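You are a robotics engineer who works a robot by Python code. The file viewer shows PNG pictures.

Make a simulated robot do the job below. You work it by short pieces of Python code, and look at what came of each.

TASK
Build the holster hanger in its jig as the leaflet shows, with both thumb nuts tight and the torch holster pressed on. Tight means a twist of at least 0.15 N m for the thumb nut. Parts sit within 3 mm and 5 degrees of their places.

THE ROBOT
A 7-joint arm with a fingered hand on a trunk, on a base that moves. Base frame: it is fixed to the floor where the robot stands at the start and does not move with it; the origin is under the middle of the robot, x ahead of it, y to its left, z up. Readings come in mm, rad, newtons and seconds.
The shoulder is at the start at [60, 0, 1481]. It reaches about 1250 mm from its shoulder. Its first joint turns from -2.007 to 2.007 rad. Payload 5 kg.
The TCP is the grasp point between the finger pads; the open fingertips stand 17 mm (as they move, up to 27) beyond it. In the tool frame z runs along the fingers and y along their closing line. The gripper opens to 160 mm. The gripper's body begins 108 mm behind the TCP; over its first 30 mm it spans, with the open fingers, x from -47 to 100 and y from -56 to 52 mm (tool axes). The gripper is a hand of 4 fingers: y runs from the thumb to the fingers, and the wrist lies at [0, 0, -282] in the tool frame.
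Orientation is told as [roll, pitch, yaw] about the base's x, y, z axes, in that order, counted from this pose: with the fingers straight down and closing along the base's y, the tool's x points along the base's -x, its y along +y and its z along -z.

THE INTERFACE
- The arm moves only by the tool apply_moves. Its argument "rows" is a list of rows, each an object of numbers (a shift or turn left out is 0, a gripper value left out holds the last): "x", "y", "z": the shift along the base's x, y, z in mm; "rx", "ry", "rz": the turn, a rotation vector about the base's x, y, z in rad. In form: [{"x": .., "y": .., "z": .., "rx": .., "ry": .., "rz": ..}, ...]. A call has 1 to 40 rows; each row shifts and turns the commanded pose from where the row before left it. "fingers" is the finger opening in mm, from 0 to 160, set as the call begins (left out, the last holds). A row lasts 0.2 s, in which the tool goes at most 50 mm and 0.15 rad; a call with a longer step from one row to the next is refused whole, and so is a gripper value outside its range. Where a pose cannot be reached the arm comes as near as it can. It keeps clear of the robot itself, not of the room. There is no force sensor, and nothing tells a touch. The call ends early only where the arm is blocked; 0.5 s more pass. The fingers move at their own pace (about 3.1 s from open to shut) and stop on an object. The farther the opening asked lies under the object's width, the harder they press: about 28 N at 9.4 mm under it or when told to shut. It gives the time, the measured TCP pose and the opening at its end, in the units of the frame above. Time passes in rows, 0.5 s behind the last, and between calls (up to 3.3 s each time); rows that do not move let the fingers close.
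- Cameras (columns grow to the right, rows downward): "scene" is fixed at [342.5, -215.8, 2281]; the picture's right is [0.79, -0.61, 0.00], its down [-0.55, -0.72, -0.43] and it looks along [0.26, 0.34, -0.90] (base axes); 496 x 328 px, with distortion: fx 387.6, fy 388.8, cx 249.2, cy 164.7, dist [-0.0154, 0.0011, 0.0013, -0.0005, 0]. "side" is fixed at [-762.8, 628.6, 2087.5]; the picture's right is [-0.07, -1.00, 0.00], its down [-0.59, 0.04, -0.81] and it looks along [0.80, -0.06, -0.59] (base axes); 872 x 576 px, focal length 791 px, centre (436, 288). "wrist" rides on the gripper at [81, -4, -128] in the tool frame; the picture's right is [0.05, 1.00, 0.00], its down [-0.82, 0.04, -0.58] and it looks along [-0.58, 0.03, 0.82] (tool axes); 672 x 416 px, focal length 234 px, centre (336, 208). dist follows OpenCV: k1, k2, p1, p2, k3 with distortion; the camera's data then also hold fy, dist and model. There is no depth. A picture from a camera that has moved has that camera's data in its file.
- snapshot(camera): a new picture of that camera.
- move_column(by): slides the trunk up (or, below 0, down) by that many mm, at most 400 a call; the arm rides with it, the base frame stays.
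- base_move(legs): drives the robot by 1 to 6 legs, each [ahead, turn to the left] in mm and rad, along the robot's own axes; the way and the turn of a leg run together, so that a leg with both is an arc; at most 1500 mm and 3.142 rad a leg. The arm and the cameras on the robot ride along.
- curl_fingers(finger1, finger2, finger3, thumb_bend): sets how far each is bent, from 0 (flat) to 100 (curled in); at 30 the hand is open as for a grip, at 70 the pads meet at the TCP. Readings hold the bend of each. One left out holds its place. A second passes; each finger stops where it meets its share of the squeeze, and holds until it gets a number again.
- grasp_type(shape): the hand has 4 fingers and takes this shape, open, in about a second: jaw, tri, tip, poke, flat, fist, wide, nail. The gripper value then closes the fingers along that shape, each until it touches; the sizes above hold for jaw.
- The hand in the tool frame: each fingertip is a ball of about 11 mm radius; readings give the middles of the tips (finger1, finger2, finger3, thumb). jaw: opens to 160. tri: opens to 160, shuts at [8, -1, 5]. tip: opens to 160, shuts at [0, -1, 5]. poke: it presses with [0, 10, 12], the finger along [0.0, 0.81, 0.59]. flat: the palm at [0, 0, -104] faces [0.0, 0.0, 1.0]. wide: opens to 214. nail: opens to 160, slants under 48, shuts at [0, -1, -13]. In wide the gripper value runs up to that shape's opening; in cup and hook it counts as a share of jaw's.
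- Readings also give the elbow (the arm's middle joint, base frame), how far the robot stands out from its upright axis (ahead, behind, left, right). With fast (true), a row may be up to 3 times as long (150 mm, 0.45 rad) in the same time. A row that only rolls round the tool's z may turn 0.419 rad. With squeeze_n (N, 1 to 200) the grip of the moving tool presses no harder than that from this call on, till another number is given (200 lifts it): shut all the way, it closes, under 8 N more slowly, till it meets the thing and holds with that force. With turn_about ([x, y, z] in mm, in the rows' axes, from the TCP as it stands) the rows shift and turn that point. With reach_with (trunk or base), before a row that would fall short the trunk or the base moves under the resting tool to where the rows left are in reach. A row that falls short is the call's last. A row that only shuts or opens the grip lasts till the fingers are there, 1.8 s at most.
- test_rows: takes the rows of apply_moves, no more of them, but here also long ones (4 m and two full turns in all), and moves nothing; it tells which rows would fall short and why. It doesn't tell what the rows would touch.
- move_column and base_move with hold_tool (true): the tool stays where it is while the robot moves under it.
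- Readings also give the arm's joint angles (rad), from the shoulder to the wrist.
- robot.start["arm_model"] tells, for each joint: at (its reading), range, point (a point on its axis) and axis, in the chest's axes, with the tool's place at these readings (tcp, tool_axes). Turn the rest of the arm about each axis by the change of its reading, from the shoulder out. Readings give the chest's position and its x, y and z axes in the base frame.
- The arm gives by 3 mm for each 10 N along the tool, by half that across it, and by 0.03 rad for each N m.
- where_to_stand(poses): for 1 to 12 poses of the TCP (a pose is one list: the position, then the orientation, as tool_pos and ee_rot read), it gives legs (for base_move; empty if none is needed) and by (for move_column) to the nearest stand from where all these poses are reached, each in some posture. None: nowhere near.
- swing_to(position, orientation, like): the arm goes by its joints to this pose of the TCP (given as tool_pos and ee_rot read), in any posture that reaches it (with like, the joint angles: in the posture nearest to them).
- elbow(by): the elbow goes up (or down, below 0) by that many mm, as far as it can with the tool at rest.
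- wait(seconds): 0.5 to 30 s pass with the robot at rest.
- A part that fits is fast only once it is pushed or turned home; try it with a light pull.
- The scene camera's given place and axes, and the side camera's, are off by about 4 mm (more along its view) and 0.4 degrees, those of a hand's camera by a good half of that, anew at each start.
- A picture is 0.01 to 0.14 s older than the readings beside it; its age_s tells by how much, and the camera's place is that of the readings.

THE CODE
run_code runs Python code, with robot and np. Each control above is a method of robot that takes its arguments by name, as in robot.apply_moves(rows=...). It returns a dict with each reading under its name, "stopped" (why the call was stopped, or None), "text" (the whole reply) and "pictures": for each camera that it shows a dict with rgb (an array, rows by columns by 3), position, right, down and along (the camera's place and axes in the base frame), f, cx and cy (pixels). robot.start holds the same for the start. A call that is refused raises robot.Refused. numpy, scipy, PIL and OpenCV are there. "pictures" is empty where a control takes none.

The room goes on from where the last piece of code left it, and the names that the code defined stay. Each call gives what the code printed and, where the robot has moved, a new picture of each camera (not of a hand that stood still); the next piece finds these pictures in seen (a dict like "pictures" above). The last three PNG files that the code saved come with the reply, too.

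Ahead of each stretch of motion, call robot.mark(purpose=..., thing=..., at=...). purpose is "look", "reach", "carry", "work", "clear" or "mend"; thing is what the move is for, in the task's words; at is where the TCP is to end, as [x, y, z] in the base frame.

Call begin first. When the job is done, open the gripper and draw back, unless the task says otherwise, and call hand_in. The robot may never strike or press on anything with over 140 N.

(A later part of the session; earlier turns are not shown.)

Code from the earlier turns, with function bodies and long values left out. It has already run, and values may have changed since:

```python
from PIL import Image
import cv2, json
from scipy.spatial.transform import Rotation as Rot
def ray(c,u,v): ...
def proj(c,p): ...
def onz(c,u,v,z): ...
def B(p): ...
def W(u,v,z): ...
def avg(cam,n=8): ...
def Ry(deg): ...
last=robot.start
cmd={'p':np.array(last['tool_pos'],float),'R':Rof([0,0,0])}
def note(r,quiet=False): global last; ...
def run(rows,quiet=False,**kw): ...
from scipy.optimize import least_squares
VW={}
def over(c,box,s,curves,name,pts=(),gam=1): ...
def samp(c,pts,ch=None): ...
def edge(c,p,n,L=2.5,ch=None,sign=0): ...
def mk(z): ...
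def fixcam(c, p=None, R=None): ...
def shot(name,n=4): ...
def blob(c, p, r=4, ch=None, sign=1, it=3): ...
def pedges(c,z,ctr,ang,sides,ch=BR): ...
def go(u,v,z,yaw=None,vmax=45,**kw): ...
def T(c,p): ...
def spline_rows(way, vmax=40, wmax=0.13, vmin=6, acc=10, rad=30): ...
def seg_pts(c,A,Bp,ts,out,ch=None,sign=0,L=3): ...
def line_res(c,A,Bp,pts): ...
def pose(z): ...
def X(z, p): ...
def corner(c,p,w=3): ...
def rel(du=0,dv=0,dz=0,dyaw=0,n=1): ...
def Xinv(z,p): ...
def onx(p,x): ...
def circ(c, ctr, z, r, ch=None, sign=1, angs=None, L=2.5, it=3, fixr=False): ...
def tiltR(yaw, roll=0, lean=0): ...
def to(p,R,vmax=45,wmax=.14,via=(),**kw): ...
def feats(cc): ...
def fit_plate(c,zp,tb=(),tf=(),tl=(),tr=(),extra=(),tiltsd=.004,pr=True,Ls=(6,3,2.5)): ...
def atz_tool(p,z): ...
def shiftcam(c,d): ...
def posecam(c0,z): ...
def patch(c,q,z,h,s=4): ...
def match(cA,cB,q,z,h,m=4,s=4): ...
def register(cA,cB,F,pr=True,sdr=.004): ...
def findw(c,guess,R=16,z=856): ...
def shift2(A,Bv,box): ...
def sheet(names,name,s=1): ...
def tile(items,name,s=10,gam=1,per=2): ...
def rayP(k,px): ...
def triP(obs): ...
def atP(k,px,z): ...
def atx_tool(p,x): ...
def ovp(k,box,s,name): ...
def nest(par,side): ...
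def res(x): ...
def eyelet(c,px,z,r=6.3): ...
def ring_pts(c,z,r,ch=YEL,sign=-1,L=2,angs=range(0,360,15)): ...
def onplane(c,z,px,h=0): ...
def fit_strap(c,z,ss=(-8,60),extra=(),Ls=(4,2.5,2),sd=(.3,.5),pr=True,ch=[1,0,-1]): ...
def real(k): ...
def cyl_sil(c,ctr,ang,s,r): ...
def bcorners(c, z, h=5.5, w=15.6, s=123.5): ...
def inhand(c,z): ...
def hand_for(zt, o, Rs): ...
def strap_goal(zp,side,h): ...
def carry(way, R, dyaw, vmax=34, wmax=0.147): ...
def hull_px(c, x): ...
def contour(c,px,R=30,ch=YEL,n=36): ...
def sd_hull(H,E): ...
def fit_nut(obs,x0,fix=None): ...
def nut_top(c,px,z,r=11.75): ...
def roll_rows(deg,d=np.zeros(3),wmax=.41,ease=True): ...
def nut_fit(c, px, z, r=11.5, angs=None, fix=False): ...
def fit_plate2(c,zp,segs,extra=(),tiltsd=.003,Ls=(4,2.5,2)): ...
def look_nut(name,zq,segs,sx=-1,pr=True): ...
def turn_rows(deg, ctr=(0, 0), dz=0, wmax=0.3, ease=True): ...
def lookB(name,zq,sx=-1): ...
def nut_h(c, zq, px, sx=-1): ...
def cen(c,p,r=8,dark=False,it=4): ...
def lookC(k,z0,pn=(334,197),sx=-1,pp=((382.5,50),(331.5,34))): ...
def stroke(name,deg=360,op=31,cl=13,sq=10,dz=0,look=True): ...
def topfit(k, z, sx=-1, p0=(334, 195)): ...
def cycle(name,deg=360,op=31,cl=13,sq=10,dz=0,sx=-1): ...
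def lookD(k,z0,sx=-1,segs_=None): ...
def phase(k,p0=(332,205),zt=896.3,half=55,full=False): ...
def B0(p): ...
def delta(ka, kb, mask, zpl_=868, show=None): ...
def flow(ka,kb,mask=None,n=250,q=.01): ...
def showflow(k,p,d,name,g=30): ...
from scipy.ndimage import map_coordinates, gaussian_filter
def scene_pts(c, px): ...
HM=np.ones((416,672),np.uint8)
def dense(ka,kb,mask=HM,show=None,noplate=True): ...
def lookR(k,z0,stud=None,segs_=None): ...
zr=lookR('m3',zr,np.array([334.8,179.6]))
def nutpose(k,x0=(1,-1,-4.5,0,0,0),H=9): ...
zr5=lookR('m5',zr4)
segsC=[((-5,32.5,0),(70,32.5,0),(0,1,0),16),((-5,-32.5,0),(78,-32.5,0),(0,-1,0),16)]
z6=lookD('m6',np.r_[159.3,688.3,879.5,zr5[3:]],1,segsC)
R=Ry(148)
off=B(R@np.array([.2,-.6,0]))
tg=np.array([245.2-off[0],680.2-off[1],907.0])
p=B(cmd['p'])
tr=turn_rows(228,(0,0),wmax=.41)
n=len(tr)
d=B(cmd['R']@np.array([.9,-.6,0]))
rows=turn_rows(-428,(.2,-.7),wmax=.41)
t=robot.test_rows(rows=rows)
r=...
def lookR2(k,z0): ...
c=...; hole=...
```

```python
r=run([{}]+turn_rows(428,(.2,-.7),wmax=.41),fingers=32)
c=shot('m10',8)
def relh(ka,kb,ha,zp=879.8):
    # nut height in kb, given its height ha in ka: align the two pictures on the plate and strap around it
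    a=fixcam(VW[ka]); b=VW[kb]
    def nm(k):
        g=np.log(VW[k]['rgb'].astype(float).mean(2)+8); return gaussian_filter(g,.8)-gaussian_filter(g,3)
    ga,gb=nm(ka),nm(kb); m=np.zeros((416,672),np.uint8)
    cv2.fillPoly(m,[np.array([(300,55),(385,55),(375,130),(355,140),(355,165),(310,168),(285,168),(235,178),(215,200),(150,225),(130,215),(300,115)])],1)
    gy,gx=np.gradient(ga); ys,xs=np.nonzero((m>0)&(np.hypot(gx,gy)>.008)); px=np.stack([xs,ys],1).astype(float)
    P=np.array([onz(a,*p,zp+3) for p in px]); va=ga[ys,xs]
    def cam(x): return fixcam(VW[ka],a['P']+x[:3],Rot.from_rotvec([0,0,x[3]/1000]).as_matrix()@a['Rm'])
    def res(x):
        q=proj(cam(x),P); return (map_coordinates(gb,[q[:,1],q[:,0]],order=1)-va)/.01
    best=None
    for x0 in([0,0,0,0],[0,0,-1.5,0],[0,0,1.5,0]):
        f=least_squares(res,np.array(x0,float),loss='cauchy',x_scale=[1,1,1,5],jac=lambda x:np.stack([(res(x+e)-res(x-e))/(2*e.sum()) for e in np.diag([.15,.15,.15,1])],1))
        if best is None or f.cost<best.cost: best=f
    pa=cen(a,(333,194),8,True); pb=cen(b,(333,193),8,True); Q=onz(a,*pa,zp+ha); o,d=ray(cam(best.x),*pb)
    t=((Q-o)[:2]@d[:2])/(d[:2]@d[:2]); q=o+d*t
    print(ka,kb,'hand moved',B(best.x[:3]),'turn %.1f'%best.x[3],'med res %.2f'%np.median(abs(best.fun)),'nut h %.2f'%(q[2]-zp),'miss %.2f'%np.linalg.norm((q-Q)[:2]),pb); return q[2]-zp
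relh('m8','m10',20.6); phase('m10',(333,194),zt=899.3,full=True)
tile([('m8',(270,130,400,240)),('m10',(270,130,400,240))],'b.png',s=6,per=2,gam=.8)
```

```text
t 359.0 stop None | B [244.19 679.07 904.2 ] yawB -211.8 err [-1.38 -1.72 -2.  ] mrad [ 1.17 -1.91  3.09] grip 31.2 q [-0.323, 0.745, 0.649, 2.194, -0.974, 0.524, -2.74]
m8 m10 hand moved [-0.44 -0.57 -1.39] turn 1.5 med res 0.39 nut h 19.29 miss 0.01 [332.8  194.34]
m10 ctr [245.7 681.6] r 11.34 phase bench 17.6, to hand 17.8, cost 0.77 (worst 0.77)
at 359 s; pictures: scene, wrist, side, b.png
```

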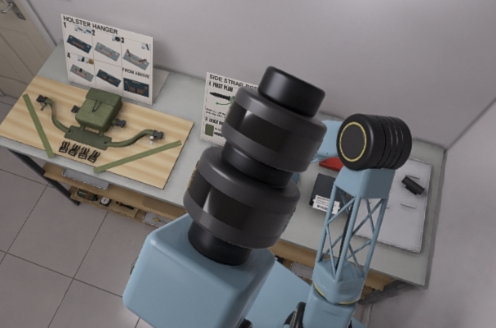

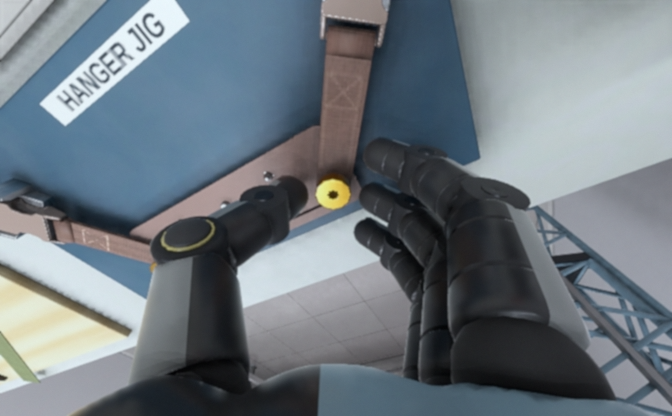

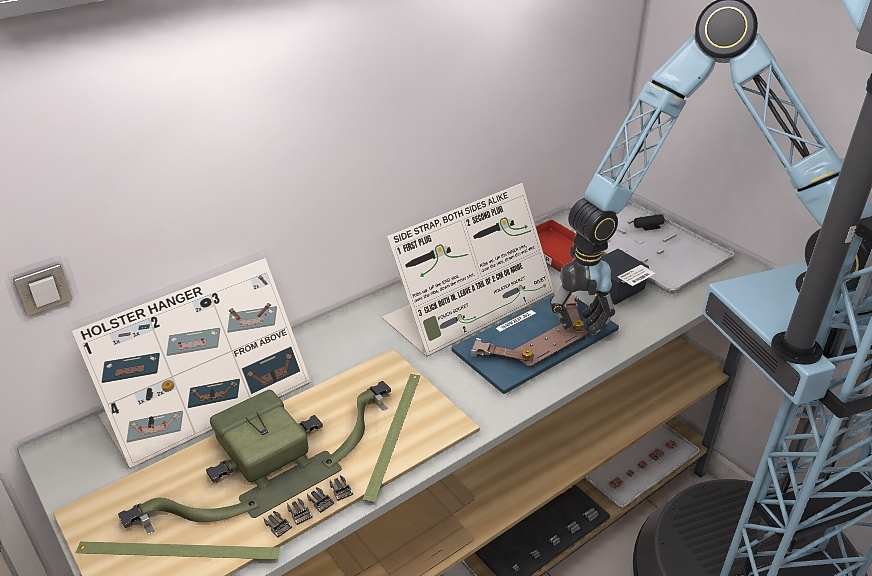

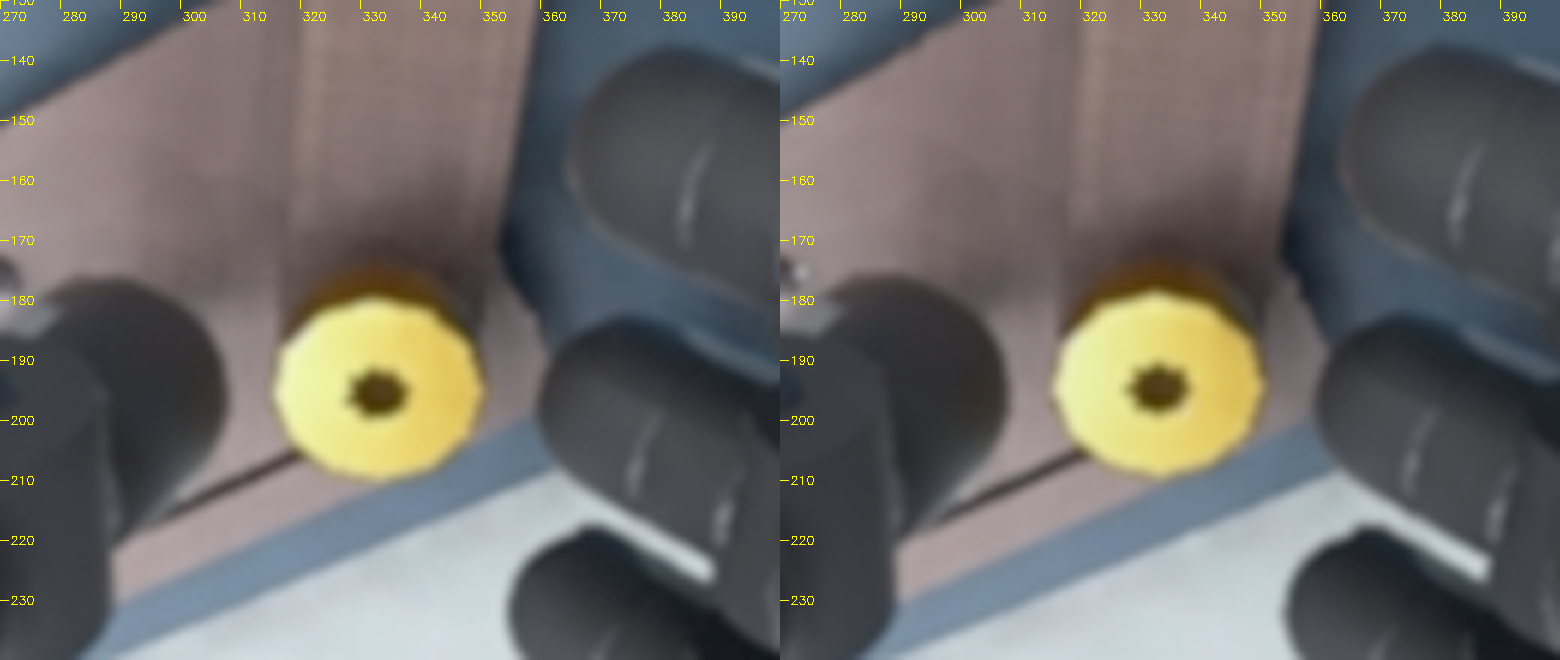

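```python
def cyc2(name,deg=428,dz=0,cl=13):
    r=run([{}]+turn_rows(-deg,(.2,-.7),dz=dz,wmax=.41),fingers=cl,squeeze_n=10); print(r['fingertips']); shot(name+'b',3)
    r=run([{}]+turn_rows(deg,(.2,-.7),wmax=.41),fingers=32); shot(name,8)
    return relh('m8',name,20.6)
h=cyc2('m11',dz=-.4)
if h<18.7: h=cyc2('m12',dz=-.4)
tile([(k,(290,160,380,235)) for k in('m11b','m11','m12b','m12') if k in VW],'b.png',s=6,per=2,gam=.8)
```

```text
t 364.5 stop None | B [243.06 680.44 907.3 ] yawB 79.3 err [-1.7  -0.24  1.5 ] mrad [ -2.68   7.6  -12.25] grip 16.0 q [-1.625, 0.901, -0.93, 2.192, 1.223, 0.738, 2.824]
[[29.7, 16.6, 4.9], [-0.1, 18.0, 6.1], [-29.8, 16.6, 4.6], [0.1, -19.8, 3.8]]
t 370.1 stop None | B [245.   680.09 906.1 ] yawB -212.1 err [-0.57 -0.7   0.3 ] mrad [ 1.8  -4.66 -0.91] grip 31.8 q [-0.326, 0.742, 0.642, 2.192, -0.962, 0.52, -2.751]
m8 m11 hand moved [0.6  0.08 0.22] turn 3.3 med res 0.46 nut h 18.37 miss 0.15 [331.75 193.7 ]
t 375.7 stop None | B [244.61 679.87 908.1 ] yawB 79.5 err [-0.15 -0.81  2.7 ] mrad [-1.43  3.31 -9.26] grip 15.7 q [-1.639, 0.909, -0.946, 2.194, 1.229, 0.749, 2.817]
[[30.0, 15.9, 5.7], [-0.2, 17.8, 6.7], [-30.4, 15.0, 5.7], [-0.4, -19.1, 3.0]]
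t 381.6 stop None | B [245.15 680.84 907.4 ] yawB -212.1 err [-0.43  0.05  2.  ] mrad [-1.06 -1.7  -0.9 ] grip 32.2 q [-0.332, 0.74, 0.635, 2.194, -0.953, 0.513, -2.761]
m8 m12 hand moved [ 1.14 -0.75  0.1 ] turn 6.8 med res 0.52 nut h 17.10 miss 0.24 [330.35 192.22]
at 382 s; pictures: scene, wrist, side, b.png
```

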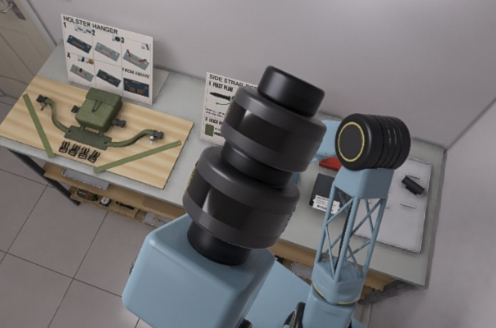

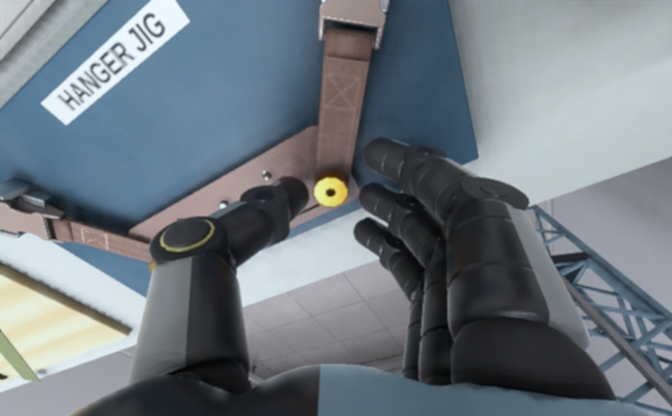

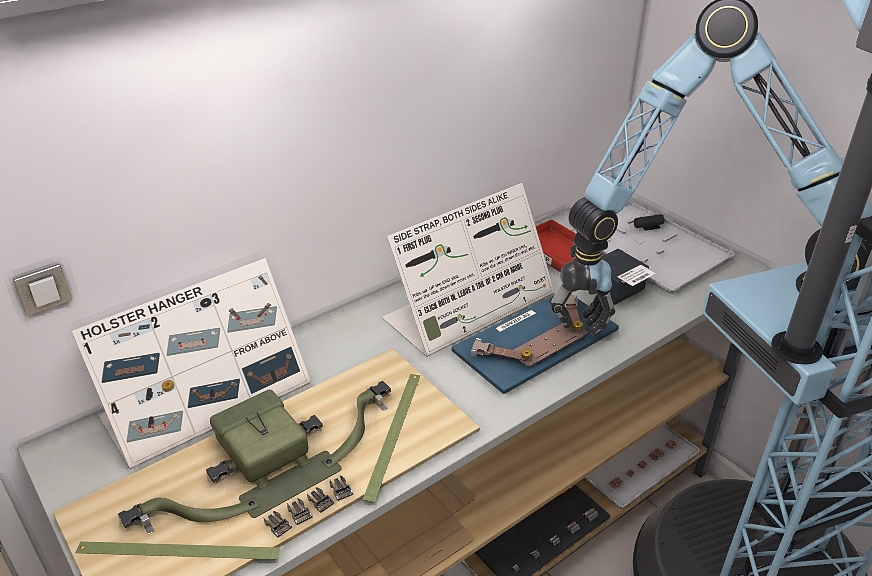

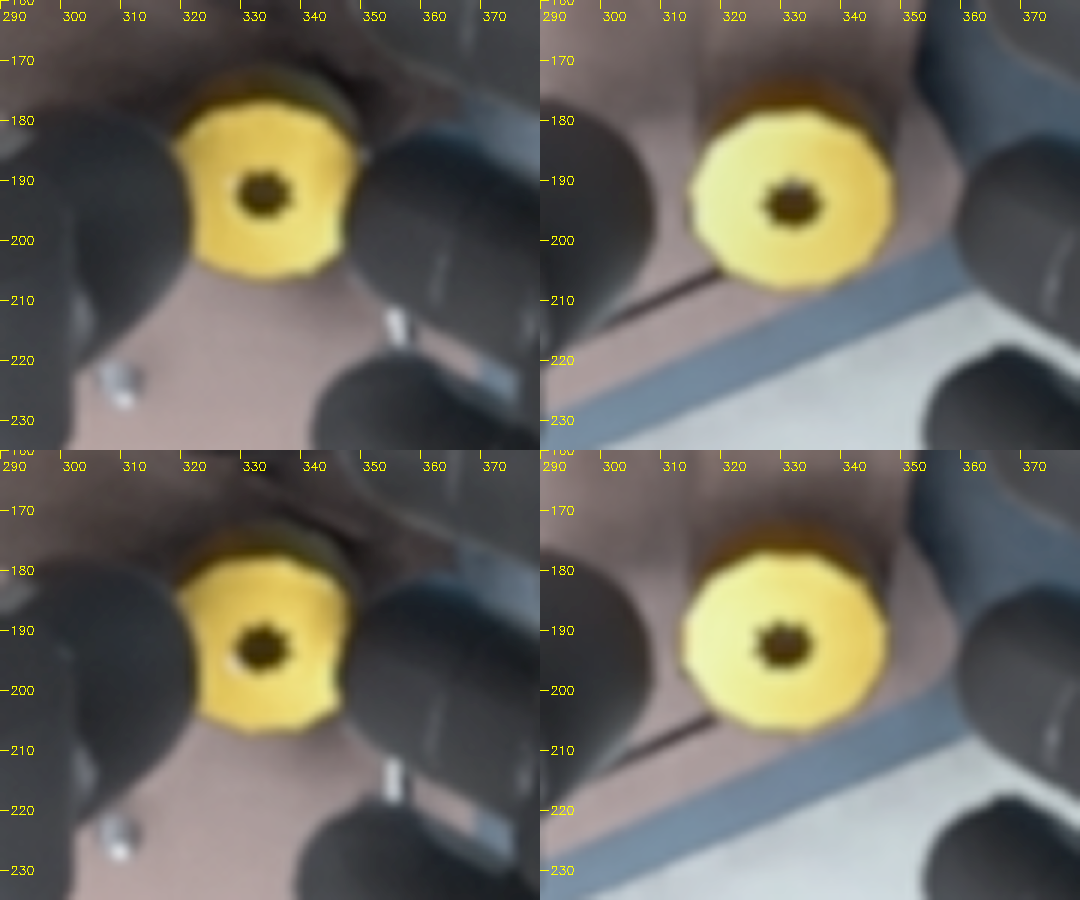

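```python
r=run([{}]+turn_rows(-360,(.2,-.7),dz=-.9,wmax=.41),fingers=12,squeeze_n=10); print(r['fingertips']); shot('m13b',8)
r=run([{}],fingers=32); shot('m13',10); relh('m8','m13',20.6)
for k in('m12','m13b','m13'): phase(k,(332,192),zt=896.3,full=k!='m13b')
tile([(k,(290,160,380,235)) for k in('m12','m13b','m13')],'b.png',s=6,per=3,gam=.8)
print({k:v for k,v in last.items() if 'allow' in k})
```

```text
t 386.3 stop None | B [244.76 681.7  906.3 ] yawB -212.6 err [-0.81  0.91  1.8 ] mrad [ 0.22  2.22 -9.91] grip 14.8 q [-1.496, 0.792, -0.754, 2.192, 1.072, 0.59, 1.74]
[[29.5, 15.3, 5.7], [0.4, 18.3, 5.6], [-29.9, 15.4, 6.3], [0.8, -18.7, 4.3]]
t 387.9 stop None | B [245.34 680.23 903.4 ] yawB -212.1 err [-0.23 -0.56 -1.1 ] mrad [-4.45  0.43 -0.9 ] grip 31.8 q [-1.491, 0.796, -0.749, 2.19, 1.068, 0.59, 1.733]
m8 m13 hand moved [-0.15  0.3  -0.08] turn 2.2 med res 0.80 nut h 17.99 miss 0.73 [332.02 193.42]
m12 ctr [244.4 682.7] r 11.22 phase bench 28.8, to hand 0.3, cost 0.54 (worst 0.54)
m13b ctr [246.7 682.2] r 11.08 phase bench 3.4, to hand 4.1, cost 0.97 (worst 0.97)
m13 ctr [245.2 681.9] r 11.22 phase bench 2.1, to hand 2.8, cost 0.76 (worst 0.76)
{"joints allow a turn about the tool's z of": [1.396, -6.283]}
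at 388 s; pictures: scene, wrist, side, b.png
```

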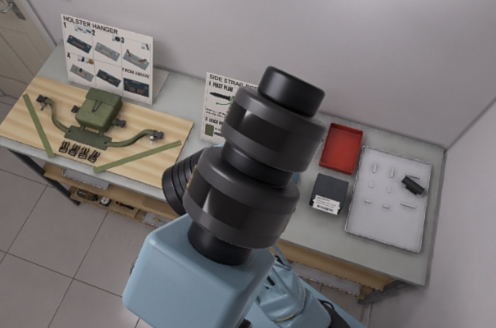

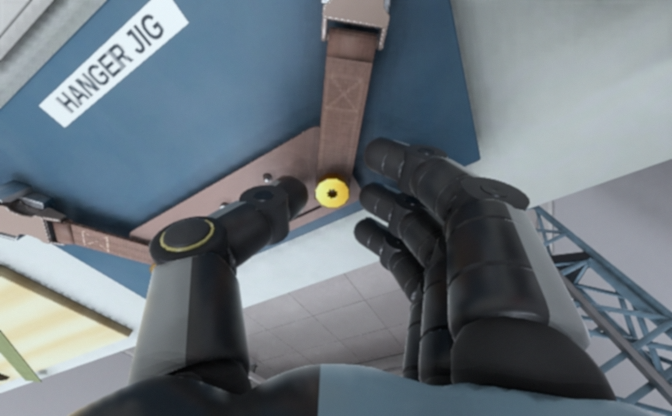

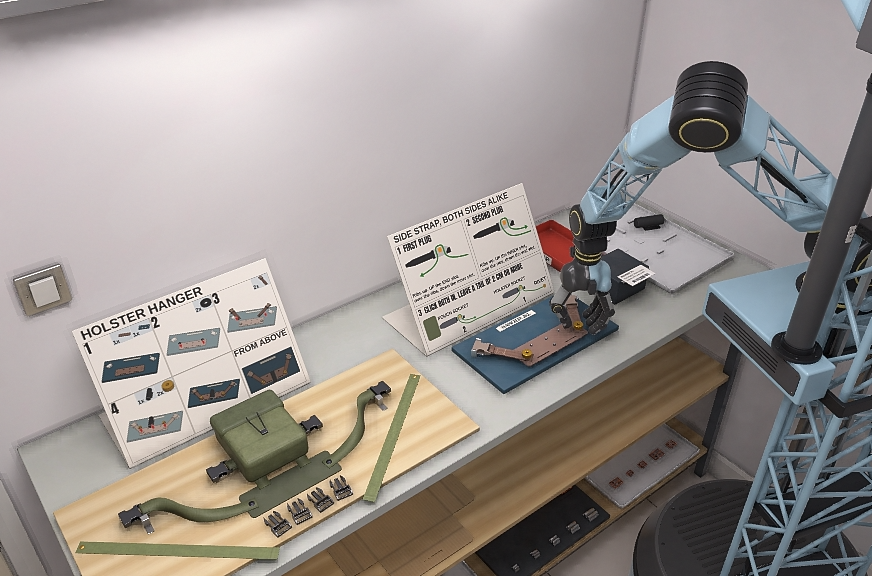

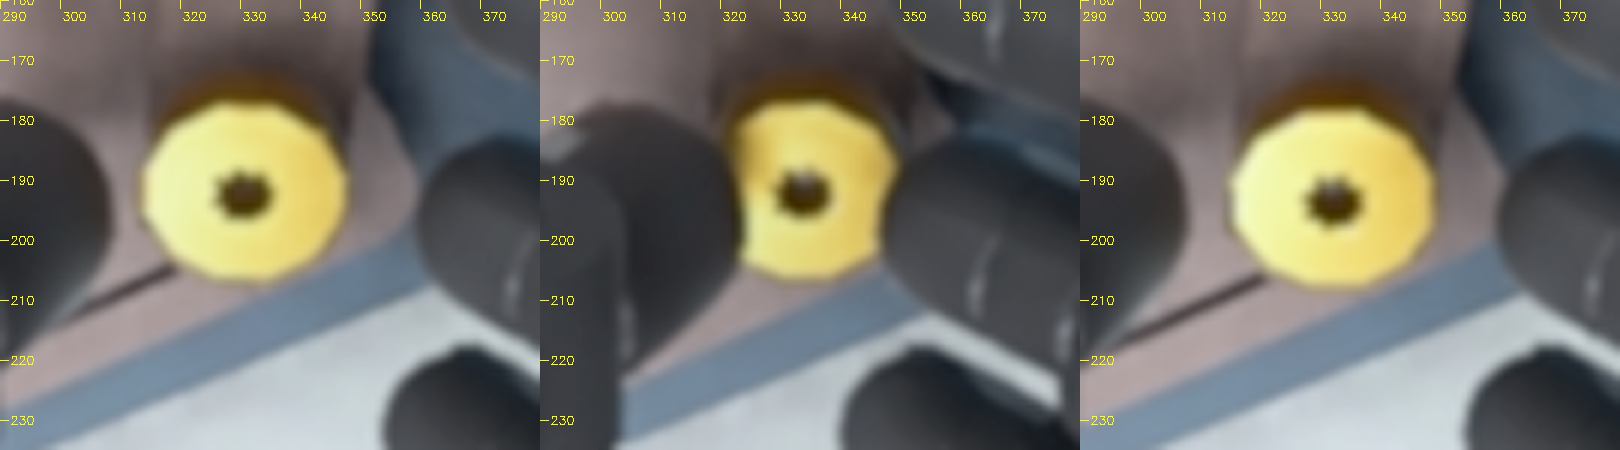

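```python
def relh2(ka,kb,ha,poly,zp=880.,pa0=(333,196),pb0=(333,194),dof=6):
    a=fixcam(VW[ka]); b=VW[kb]
    def nm(k,s):
        g=np.log(VW[k]['rgb'].astype(float).mean(2)+8); return gaussian_filter(g,s)-gaussian_filter(g,3*s+1)
    m=np.zeros((416,672),np.uint8); cv2.fillPoly(m,[np.array(p) for p in poly],1)
    x=np.zeros(6)
    def cam(x): return fixcam(VW[ka],a['P']+x[:3],Rot.from_rotvec(x[3:]/1000).as_matrix()@a['Rm'])
    for s in(2,.8):
        ga,gb=nm(ka,s),nm(kb,s); gy,gx=np.gradient(ga); ys,xs=np.nonzero((m>0)&(np.hypot(gx,gy)>.006/s)); px=np.stack([xs,ys],1).astype(float)
        P=np.array([onz(a,*p,zp+1) for p in px]); va=ga[ys,xs]
        def res(x):
            q=proj(cam(x),P); return np.r_[(map_coordinates(gb,[q[:,1],q[:,0]],order=1)-va)/.01,x[3:5]*1.5]
        f=least_squares(res,x,loss='soft_l1',x_scale=[1,1,1,5,5,5],jac=lambda x:np.stack([(res(x+e)-res(x-e))/(2*e.sum()) for e in np.diag([.15,.15,.15,1,1,1])],1)); x=f.x
    pa=cen(a,pa0,8,True); pb=cen(b,pb0,8,True)
    def outline(c,p):
        e=np.array([edge(c,p+np.array([17*np.cos(t),14.6*np.sin(t)]),(np.cos(t),np.sin(t)),L=3,ch=(.5,.5,0),sign=-1)[0] for t in np.radians(np.arange(0,360,5))]); return np.array(cv2.fitEllipse((e*100).astype(np.float32))[0])/100
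    out=[]
    for qa,qb in((pa,pb),(outline(a,pa),outline(b,pb))):
        Q=onz(a,*qa,zp+ha); o,d=ray(cam(x),*qb); t=((Q-o)[:2]@d[:2])/(d[:2]@d[:2]); q=o+d*t; out.append((round(q[2]-zp,2),round(np.linalg.norm((q-Q)[:2]),2)))
    print(ka,kb,B(x[:3]),x[3:],'res %.2f'%np.median(abs(f.fun)),np.array(out).tolist())
pB=[[(292,12),(440,12),(392,130),(360,135),(350,150),(280,165)]]
for k in('n18a','n19a','n20a','n21a','n22a'): relh2('n15',k,20.5,pB)
pR=[[(312,112),(316,168),(285,170),(235,180),(215,200),(150,228),(128,216)],[(355,168),(366,178),(362,196),(353,190)],[(308,200),(318,205),(345,212),(358,197),(358,206),(298,228),(296,218)]]
for k in('m10','m11','m12','m13'): relh2('m8',k,20.6,pR)
```

```text
n15 n18a [-1.    0.34  0.06] [ -0.29  -2.31 -19.84] res 0.74 [[19.31, 0.09], [19.4, 0.08]]
n15 n19a [-1.58  1.45 -0.37] [  1.42   4.8  -17.54] res 0.78 [[18.37, 0.01], [18.4, 0.0]]
n15 n20a [-1.61  0.87 -0.62] [-5.1   0.74 -4.45] res 0.79 [[17.21, 0.01], [17.26, 0.01]]
n15 n21a [-0.46  0.97  0.71] [-4.9   6.78 -1.54] res 0.67 [[16.24, 0.08], [16.32, 0.07]]
n15 n22a [0.41 0.33 0.37] [-0.35  7.61 -6.55] res 0.62 [[16.38, 0.15], [16.42, 0.12]]
m8 m10 [-0.33 -0.54 -1.27] [-0.5   2.21  1.18] res 0.50 [[19.29, 0.07], [19.35, 0.0]]
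m8 m11 [ 0.41 -0.12  0.38] [-1.35 -8.1   3.  ] res 0.47 [[18.86, 0.19], [18.74, 0.25]]
m8 m12 [ 0.91 -0.93 -0.15] [-0.41  0.33  5.23] res 0.76 [[17.3, 0.34], [17.35, 0.35]]
m8 m13 [ 0.45 -0.47 -0.17] [ 14.09 -29.04   0.8 ] res 0.45 [[18.14, 0.08], [18.09, 0.04]]
at 388 s; pictures: none, as the robot has not moved
```

```python
tile([(k,(0,100,380,290)) for k in('m8','m13')],'a.png',s=4,per=1,gam=.8)
s=avg('side',10); VW['side13']=s
tile([('side13',(460,280,630,400))],'b.png',s=8,per=1,gam=.8)
```

```text
at 388 s; pictures: a.png, b.png
```

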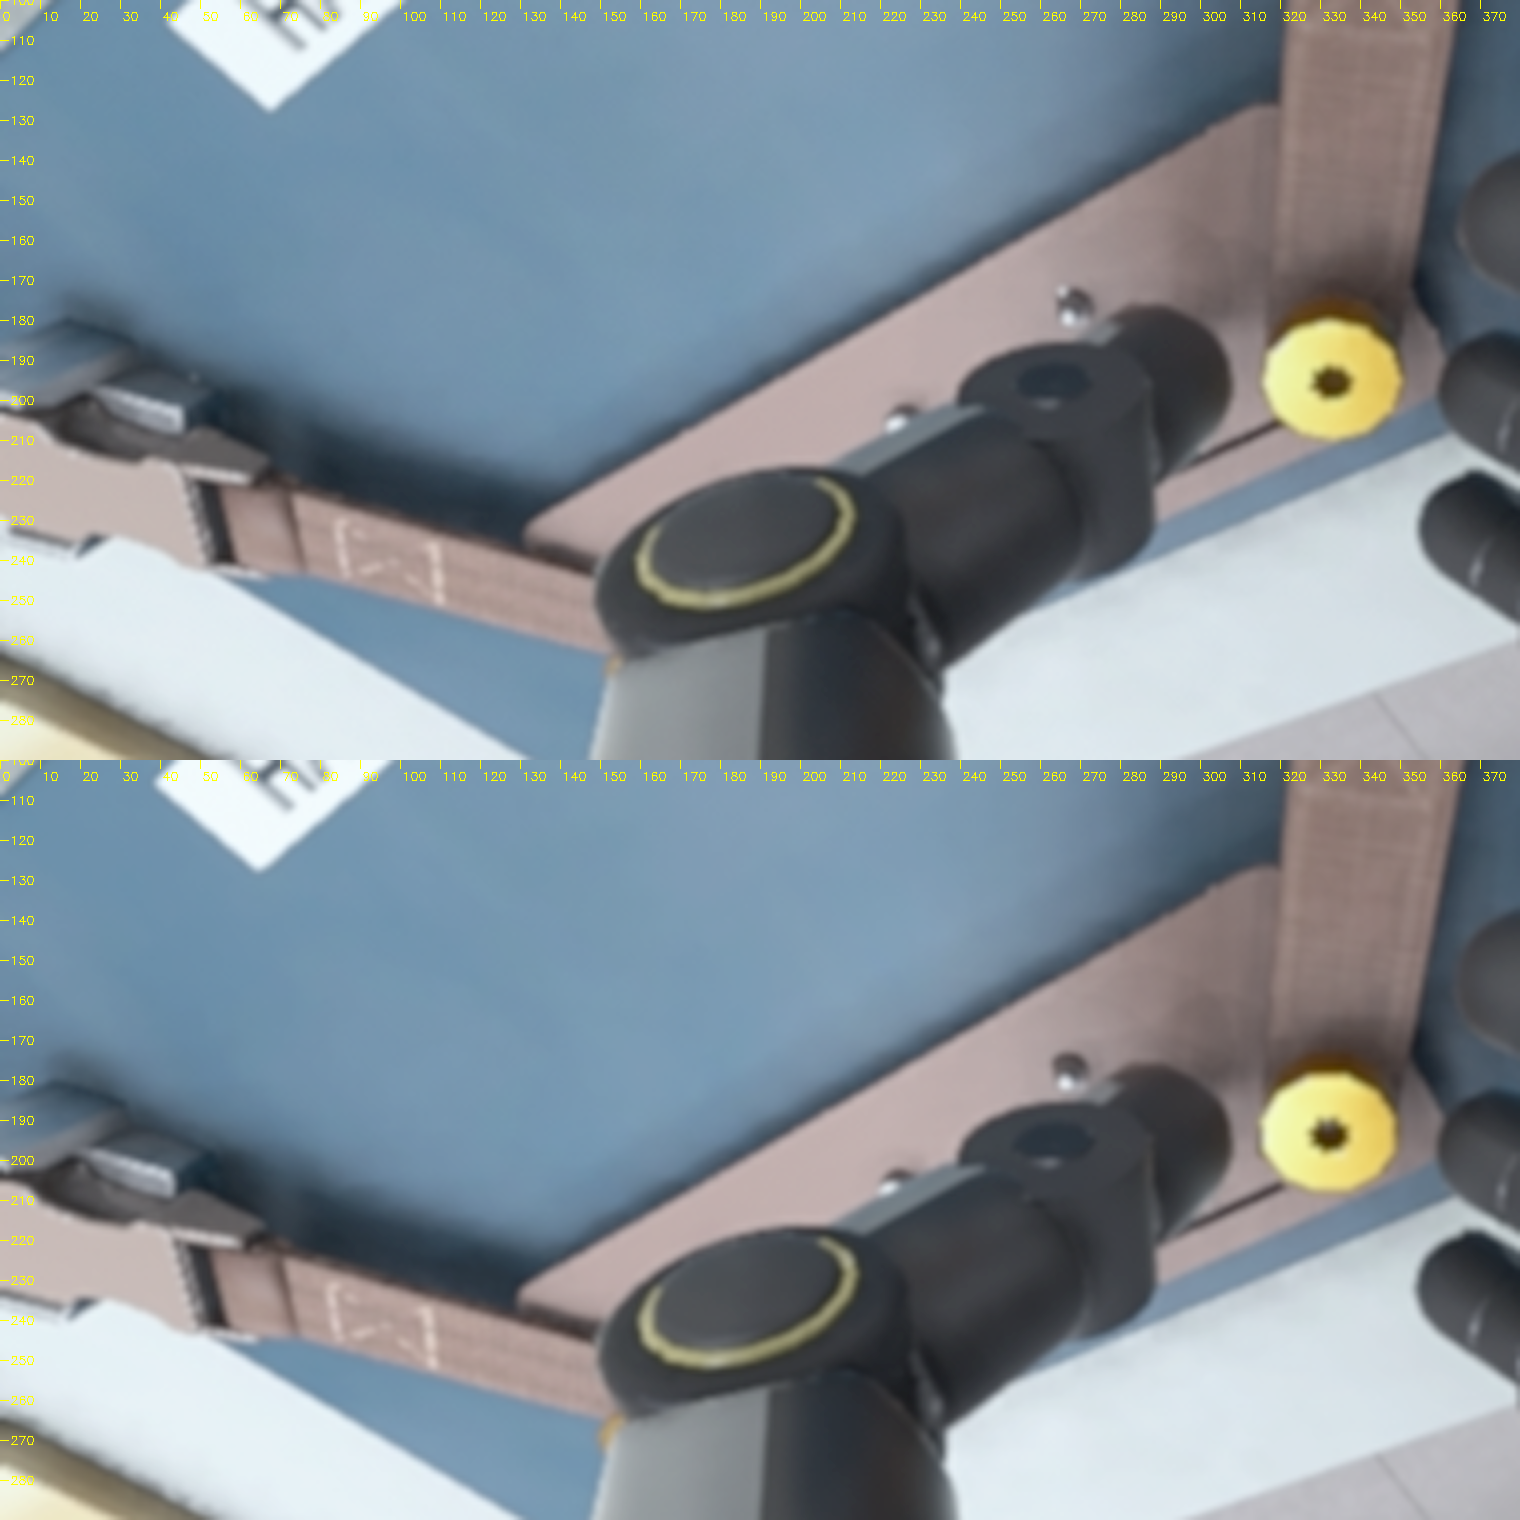

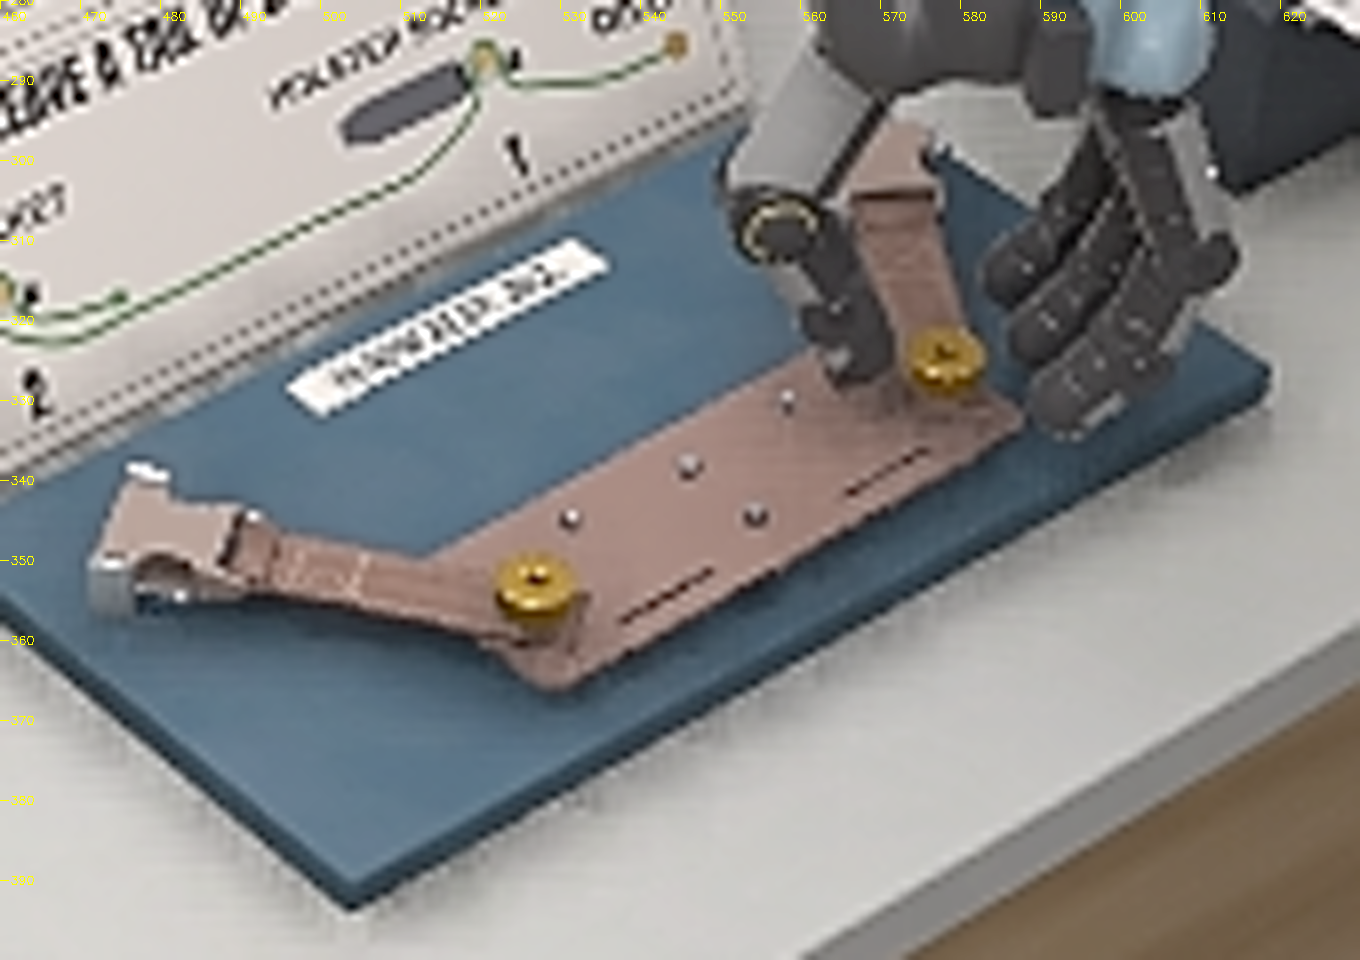

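```python
print(atz_tool((332,193.4),8.3))
r=to(cmd['p']+W(0,0,-2),tiltR(143,4),vmax=8,wmax=.06)
shot('m14',6); phase('m14',(332,195),zt=896.3,full=True)
r=run([{}],fingers=0,squeeze_n=200); print(r['fingertips'],r['bend'])
r=run([{}]*2+turn_rows(-32,(.3,-.5),wmax=.09,ease=False)); print(r['fingertips'],r['bend'])
shot('m15',12); phase('m15',(332,195),zt=896.3)
tile([(k,(290,160,380,235)) for k in('m14','m15')],'b.png',s=8,per=2,gam=.8)
```

```text
[ 0.87 -1.08  8.3 ]
t 388.7 stop None | B [245.97 679.92 903.5 ] yawB 142.9 err [ 0.4  -0.87  1.  ] mrad [-2.12 -1.14 -1.82] grip 31.3 q [-1.541, 0.85, -0.806, 2.147, 0.998, 0.674, 1.908]
m14 ctr [245.5 682.3] r 11.18 phase bench 3.0, to hand 2.8, cost 0.65 (worst 0.65)
t 390.0 stop None | B [246.   679.78 903.5 ] yawB 143.0 err [ 0.43 -1.01  1.  ] mrad [-0.91  0.45  0.18] grip 14.3 q [-1.541, 0.848, -0.806, 2.147, 0.998, 0.672, 1.908]
[[30.1, 8.9, 5.8], [0.0, 19.8, 7.1], [-30.1, 8.8, 5.7], [0.9, -25.3, 4.5]] [70.0, 65.0, 71.0, 64.0]
t 392.3 stop None | B [245.17 679.62 906.7 ] yawB 111.3 err [-0.08 -1.14  4.2 ] mrad [-1.47  0.5   5.68] grip 5.9 q [-1.585, 0.895, -0.894, 2.143, 1.093, 0.773, 2.372]
[[30.3, -3.4, 1.6], [0.5, 15.2, 4.9], [-29.8, -4.2, 0.8], [-0.8, -11.0, 0.1]] [75.0, 68.0, 75.0, 68.0]
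m15 ctr [247.8 686.2] r 10.70 phase bench 18.2, to hand 22.2, cost 5.98 (worst 5.98)
at 392 s; pictures: scene, wrist, side, b.png
```

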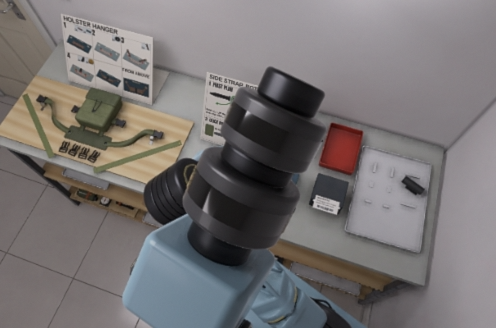

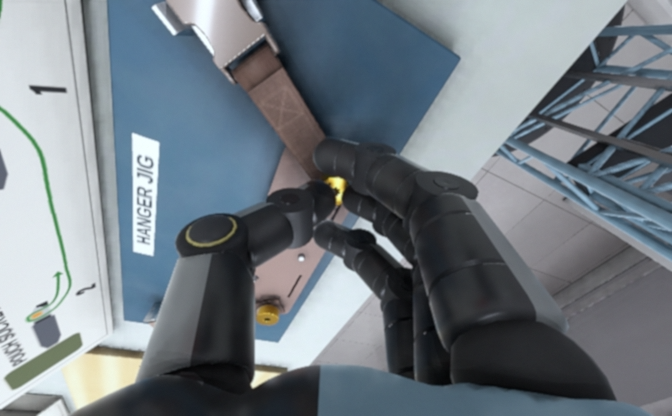

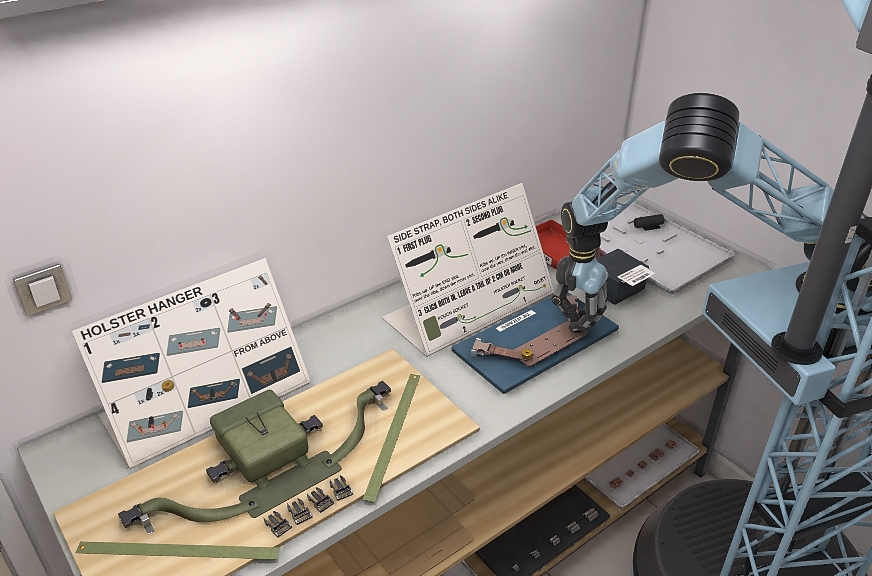

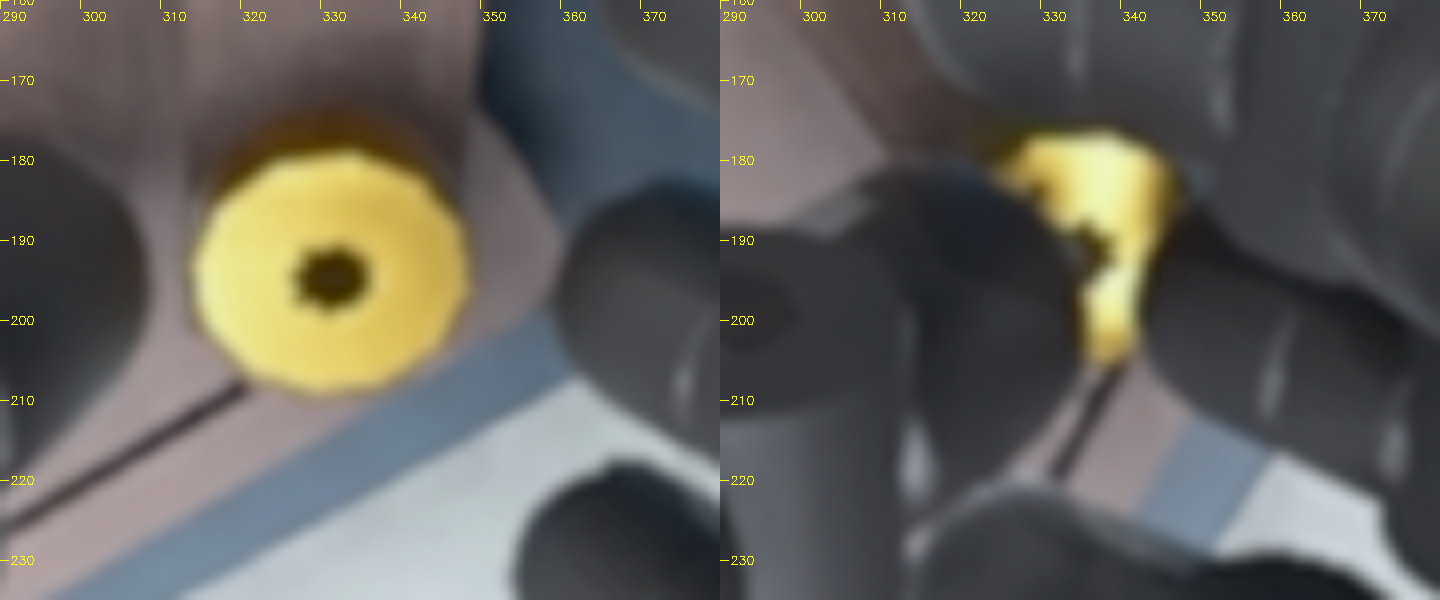

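```python
R=Ry(166); off=B(R@np.array([.5,-.7,0])); tg=np.array([245.4-off[0],681.4-off[1],886.0]); print(tg)
robot.mark(purpose='mend',thing='second thumb nut',at=[float(x) for x in W(*tg)])
r=run([{}],fingers=31); shot('m16',8); phase('m16',(333,195),zt=896.3,full=True)
to(W(tg[0],tg[1],927),R,vmax=10,wmax=.14,via=[(cmd['p']+W(0,0,8),0.08)])
r=note(robot.grasp_type(shape='nail'))
r=run([{}]*4+rel(dz=-24,n=5),fingers=32); print(r['fingertips'])
c=shot('m17',8); hole=cen(c,(333,194),8,True); print(hole,T(c,onz(c,*hole,896.2))); phase('m17',hole,zt=896.2,full=True)
Image.fromarray(c['rgb'].astype(np.uint8)).resize((1344,832),Image.BICUBIC).save('a.png')
```

```text
[245.96 680.75 886.  ]
t 393.6 stop None | B [245.33 678.43 901.6 ] yawB 111.2 err [ 0.08 -2.33 -0.9 ] mrad [-4.48 -2.8   2.68] grip 32.4 q [-1.581, 0.901, -0.888, 2.145, 1.1, 0.77, 2.37]
m16 ctr [245.6 681.8] r 11.27 phase bench 24.8, to hand 26.5, cost 0.57 (worst 0.57)
t 396.1 stop None | B [246.75 680.   927.1 ] yawB -194.1 err [ 0.79 -0.74  0.1 ] mrad [ 2.18 -3.64 -1.07] grip 30.3 q [-1.487, 0.733, -0.744, 2.199, 0.969, 0.579, 1.497]
t 397.0 stop None | B [246.86 679.81 927.1 ] yawB -194.2 err [ 0.9  -0.94  0.1 ] mrad [ 2.18 -3.64 -3.07] grip 159.8 q [-1.487, 0.735, -0.745, 2.199, 0.969, 0.579, 1.499]
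t 401.6 stop None | B [245.95 680.42 903.2 ] yawB -194.2 err [-0.01 -0.32  0.2 ] mrad [ 2.18 -3.64 -3.07] grip 32.8 q [-1.447, 0.766, -0.691, 2.194, 1.018, 0.543, 1.461]
[[30.1, 122.5, -12.9], [0.5, 27.6, -11.1], [-29.8, 122.7, -12.4], [-0.2, -28.5, -14.0]]
[331.04 194.55] [ 0.86 -1.7   6.8 ]
m17 ctr [244.7 682.2] r 11.12 phase bench 25.9, to hand 9.1, cost 1.14 (worst 1.15)
at 402 s; pictures: scene, wrist, side, a.png
```

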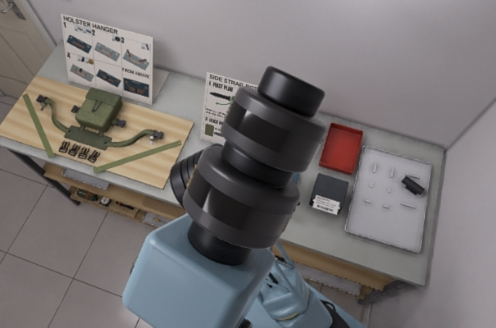

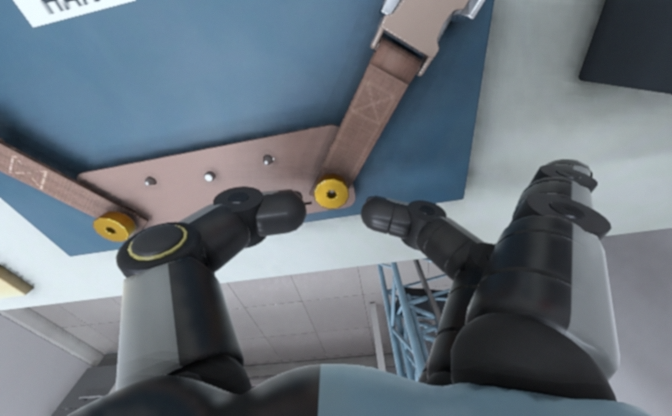

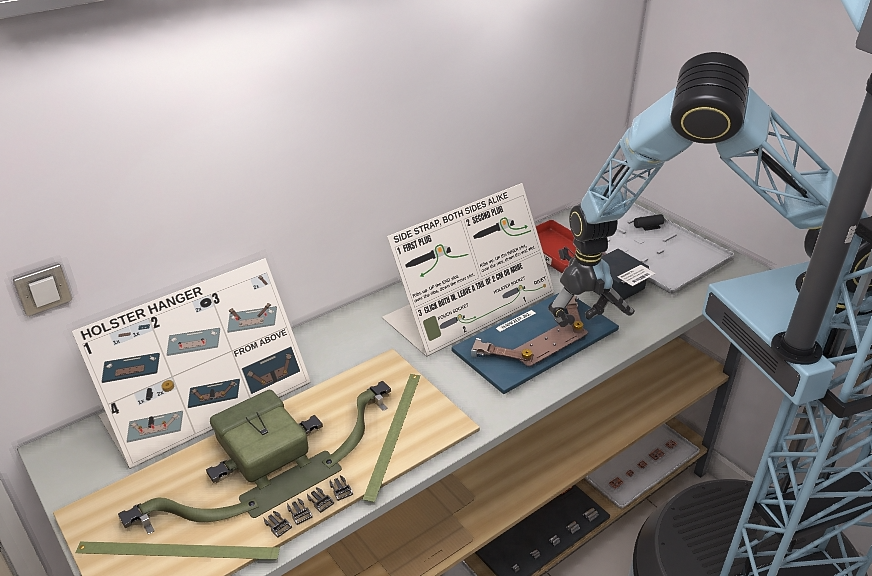

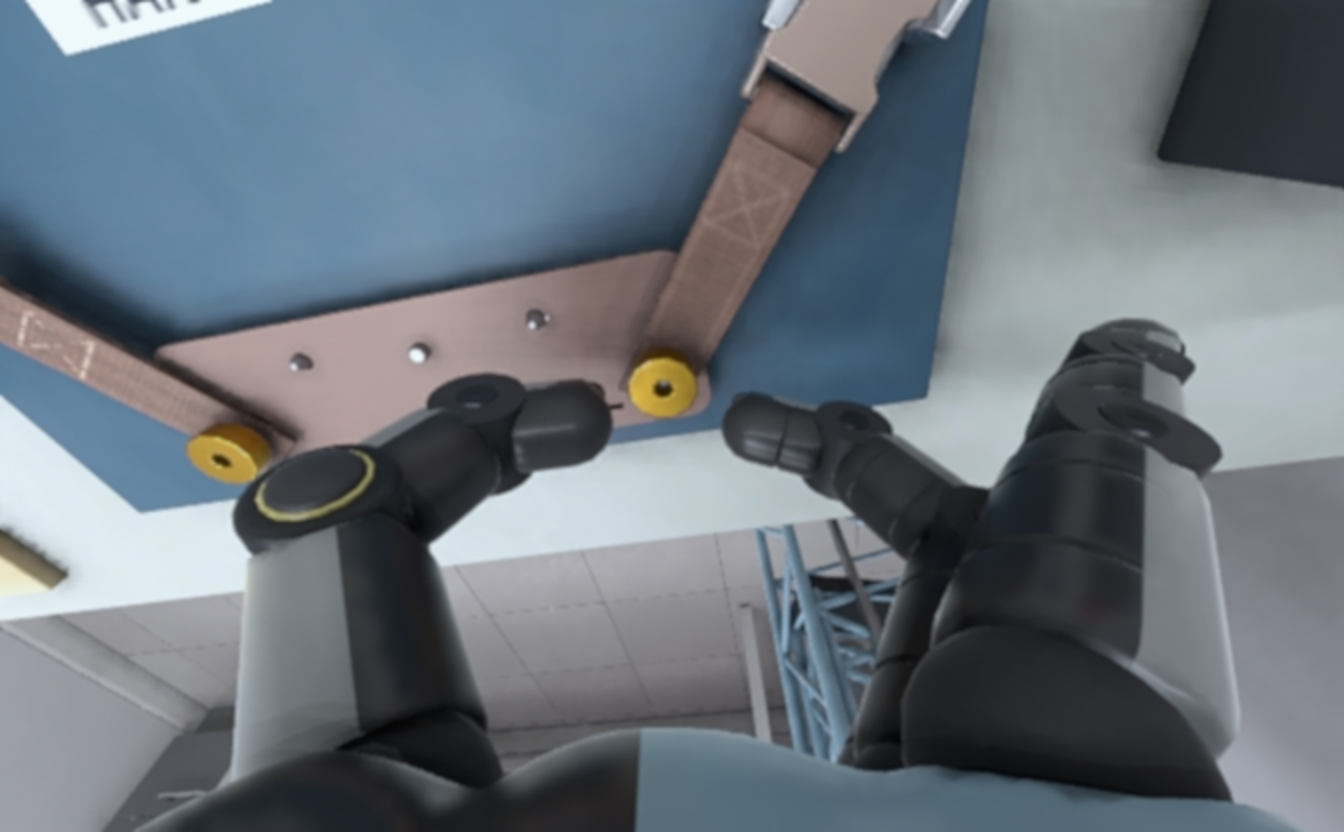

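```python
d=B(cmd['R']@np.array([.3,-.8,0]))
r=run(rel(d[0],d[1],-8)+rel(dz=-5.5)+rel(dz=-2.5)+rel(dz=-1))
c=shot('m18',6); hole=cen(c,(332,208),8,True); print(hole); phase('m18',hole,zt=896,full=True)
tile([('n31',(285,170,385,250)),('m18',(285,170,385,250))],'b.png',s=8,per=2,gam=.8)
if abs(hole[0]-332.3)<2.5 and abs(hole[1]-207.5)<2.6:
    robot.mark(purpose='work',thing='second thumb nut',at=[float(x) for x in cmd['p']])
    r=run([{}],fingers=0,squeeze_n=200); print(r['fingertips'],r['bend'])
    r=run([{}]*3+turn_rows(-40,(.5,-.7),wmax=.09,ease=False)); print(r['fingertips'],r['bend'])
    shot('m19',12); phase('m19',(332,207),zt=896)
    tile([('m18',(285,170,385,250)),('m19',(285,170,385,250))],'b.png',s=8,per=2,gam=.8)
```

```text
t 402.6 stop None | B [246.34 680.64 884.9 ] yawB -194.2 err [ 1.08 -0.59 -1.1 ] mrad [ 2.18 -3.64 -3.07] grip 32.8 q [-1.417, 0.792, -0.651, 2.189, 1.052, 0.517, 1.429]
[331.09 209.23]
m18 ctr [244.1 682. ] r 11.24 phase bench 26.2, to hand 9.1, cost 1.72 (worst 1.72)
t 404.1 stop None | B [246.2  680.62 885.  ] yawB -194.1 err [ 0.94 -0.62 -1.  ] mrad [ 2.18 -3.64 -1.07] grip 15.0 q [-1.417, 0.791, -0.651, 2.189, 1.052, 0.515, 1.429]
[[30.0, 107.0, -0.2], [0.1, 16.0, -12.3], [-30.3, 112.2, -5.9], [0.2, -22.3, -13.3]] [15.0, 72.0, 12.0, 56.0]
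t 406.7 stop None | B [244.92 679.43 886.8 ] yawB 126.4 err [ 0.21 -1.6   0.8 ] mrad [-3.29 -7.36  6.87] grip 13.6 q [-1.518, 0.857, -0.778, 2.183, 1.157, 0.618, 2.047]
[[30.1, 104.0, 1.0], [0.1, 16.0, -12.3], [-30.5, 97.2, 3.9], [-0.2, -20.9, -14.0]] [17.0, 72.0, 25.0, 56.0]
m19 ctr [244.6 682.3] r 11.21 phase bench 18.1, to hand 10.5, cost 0.49 (worst 0.49)
at 407 s; pictures: scene, wrist, side, b.png
```

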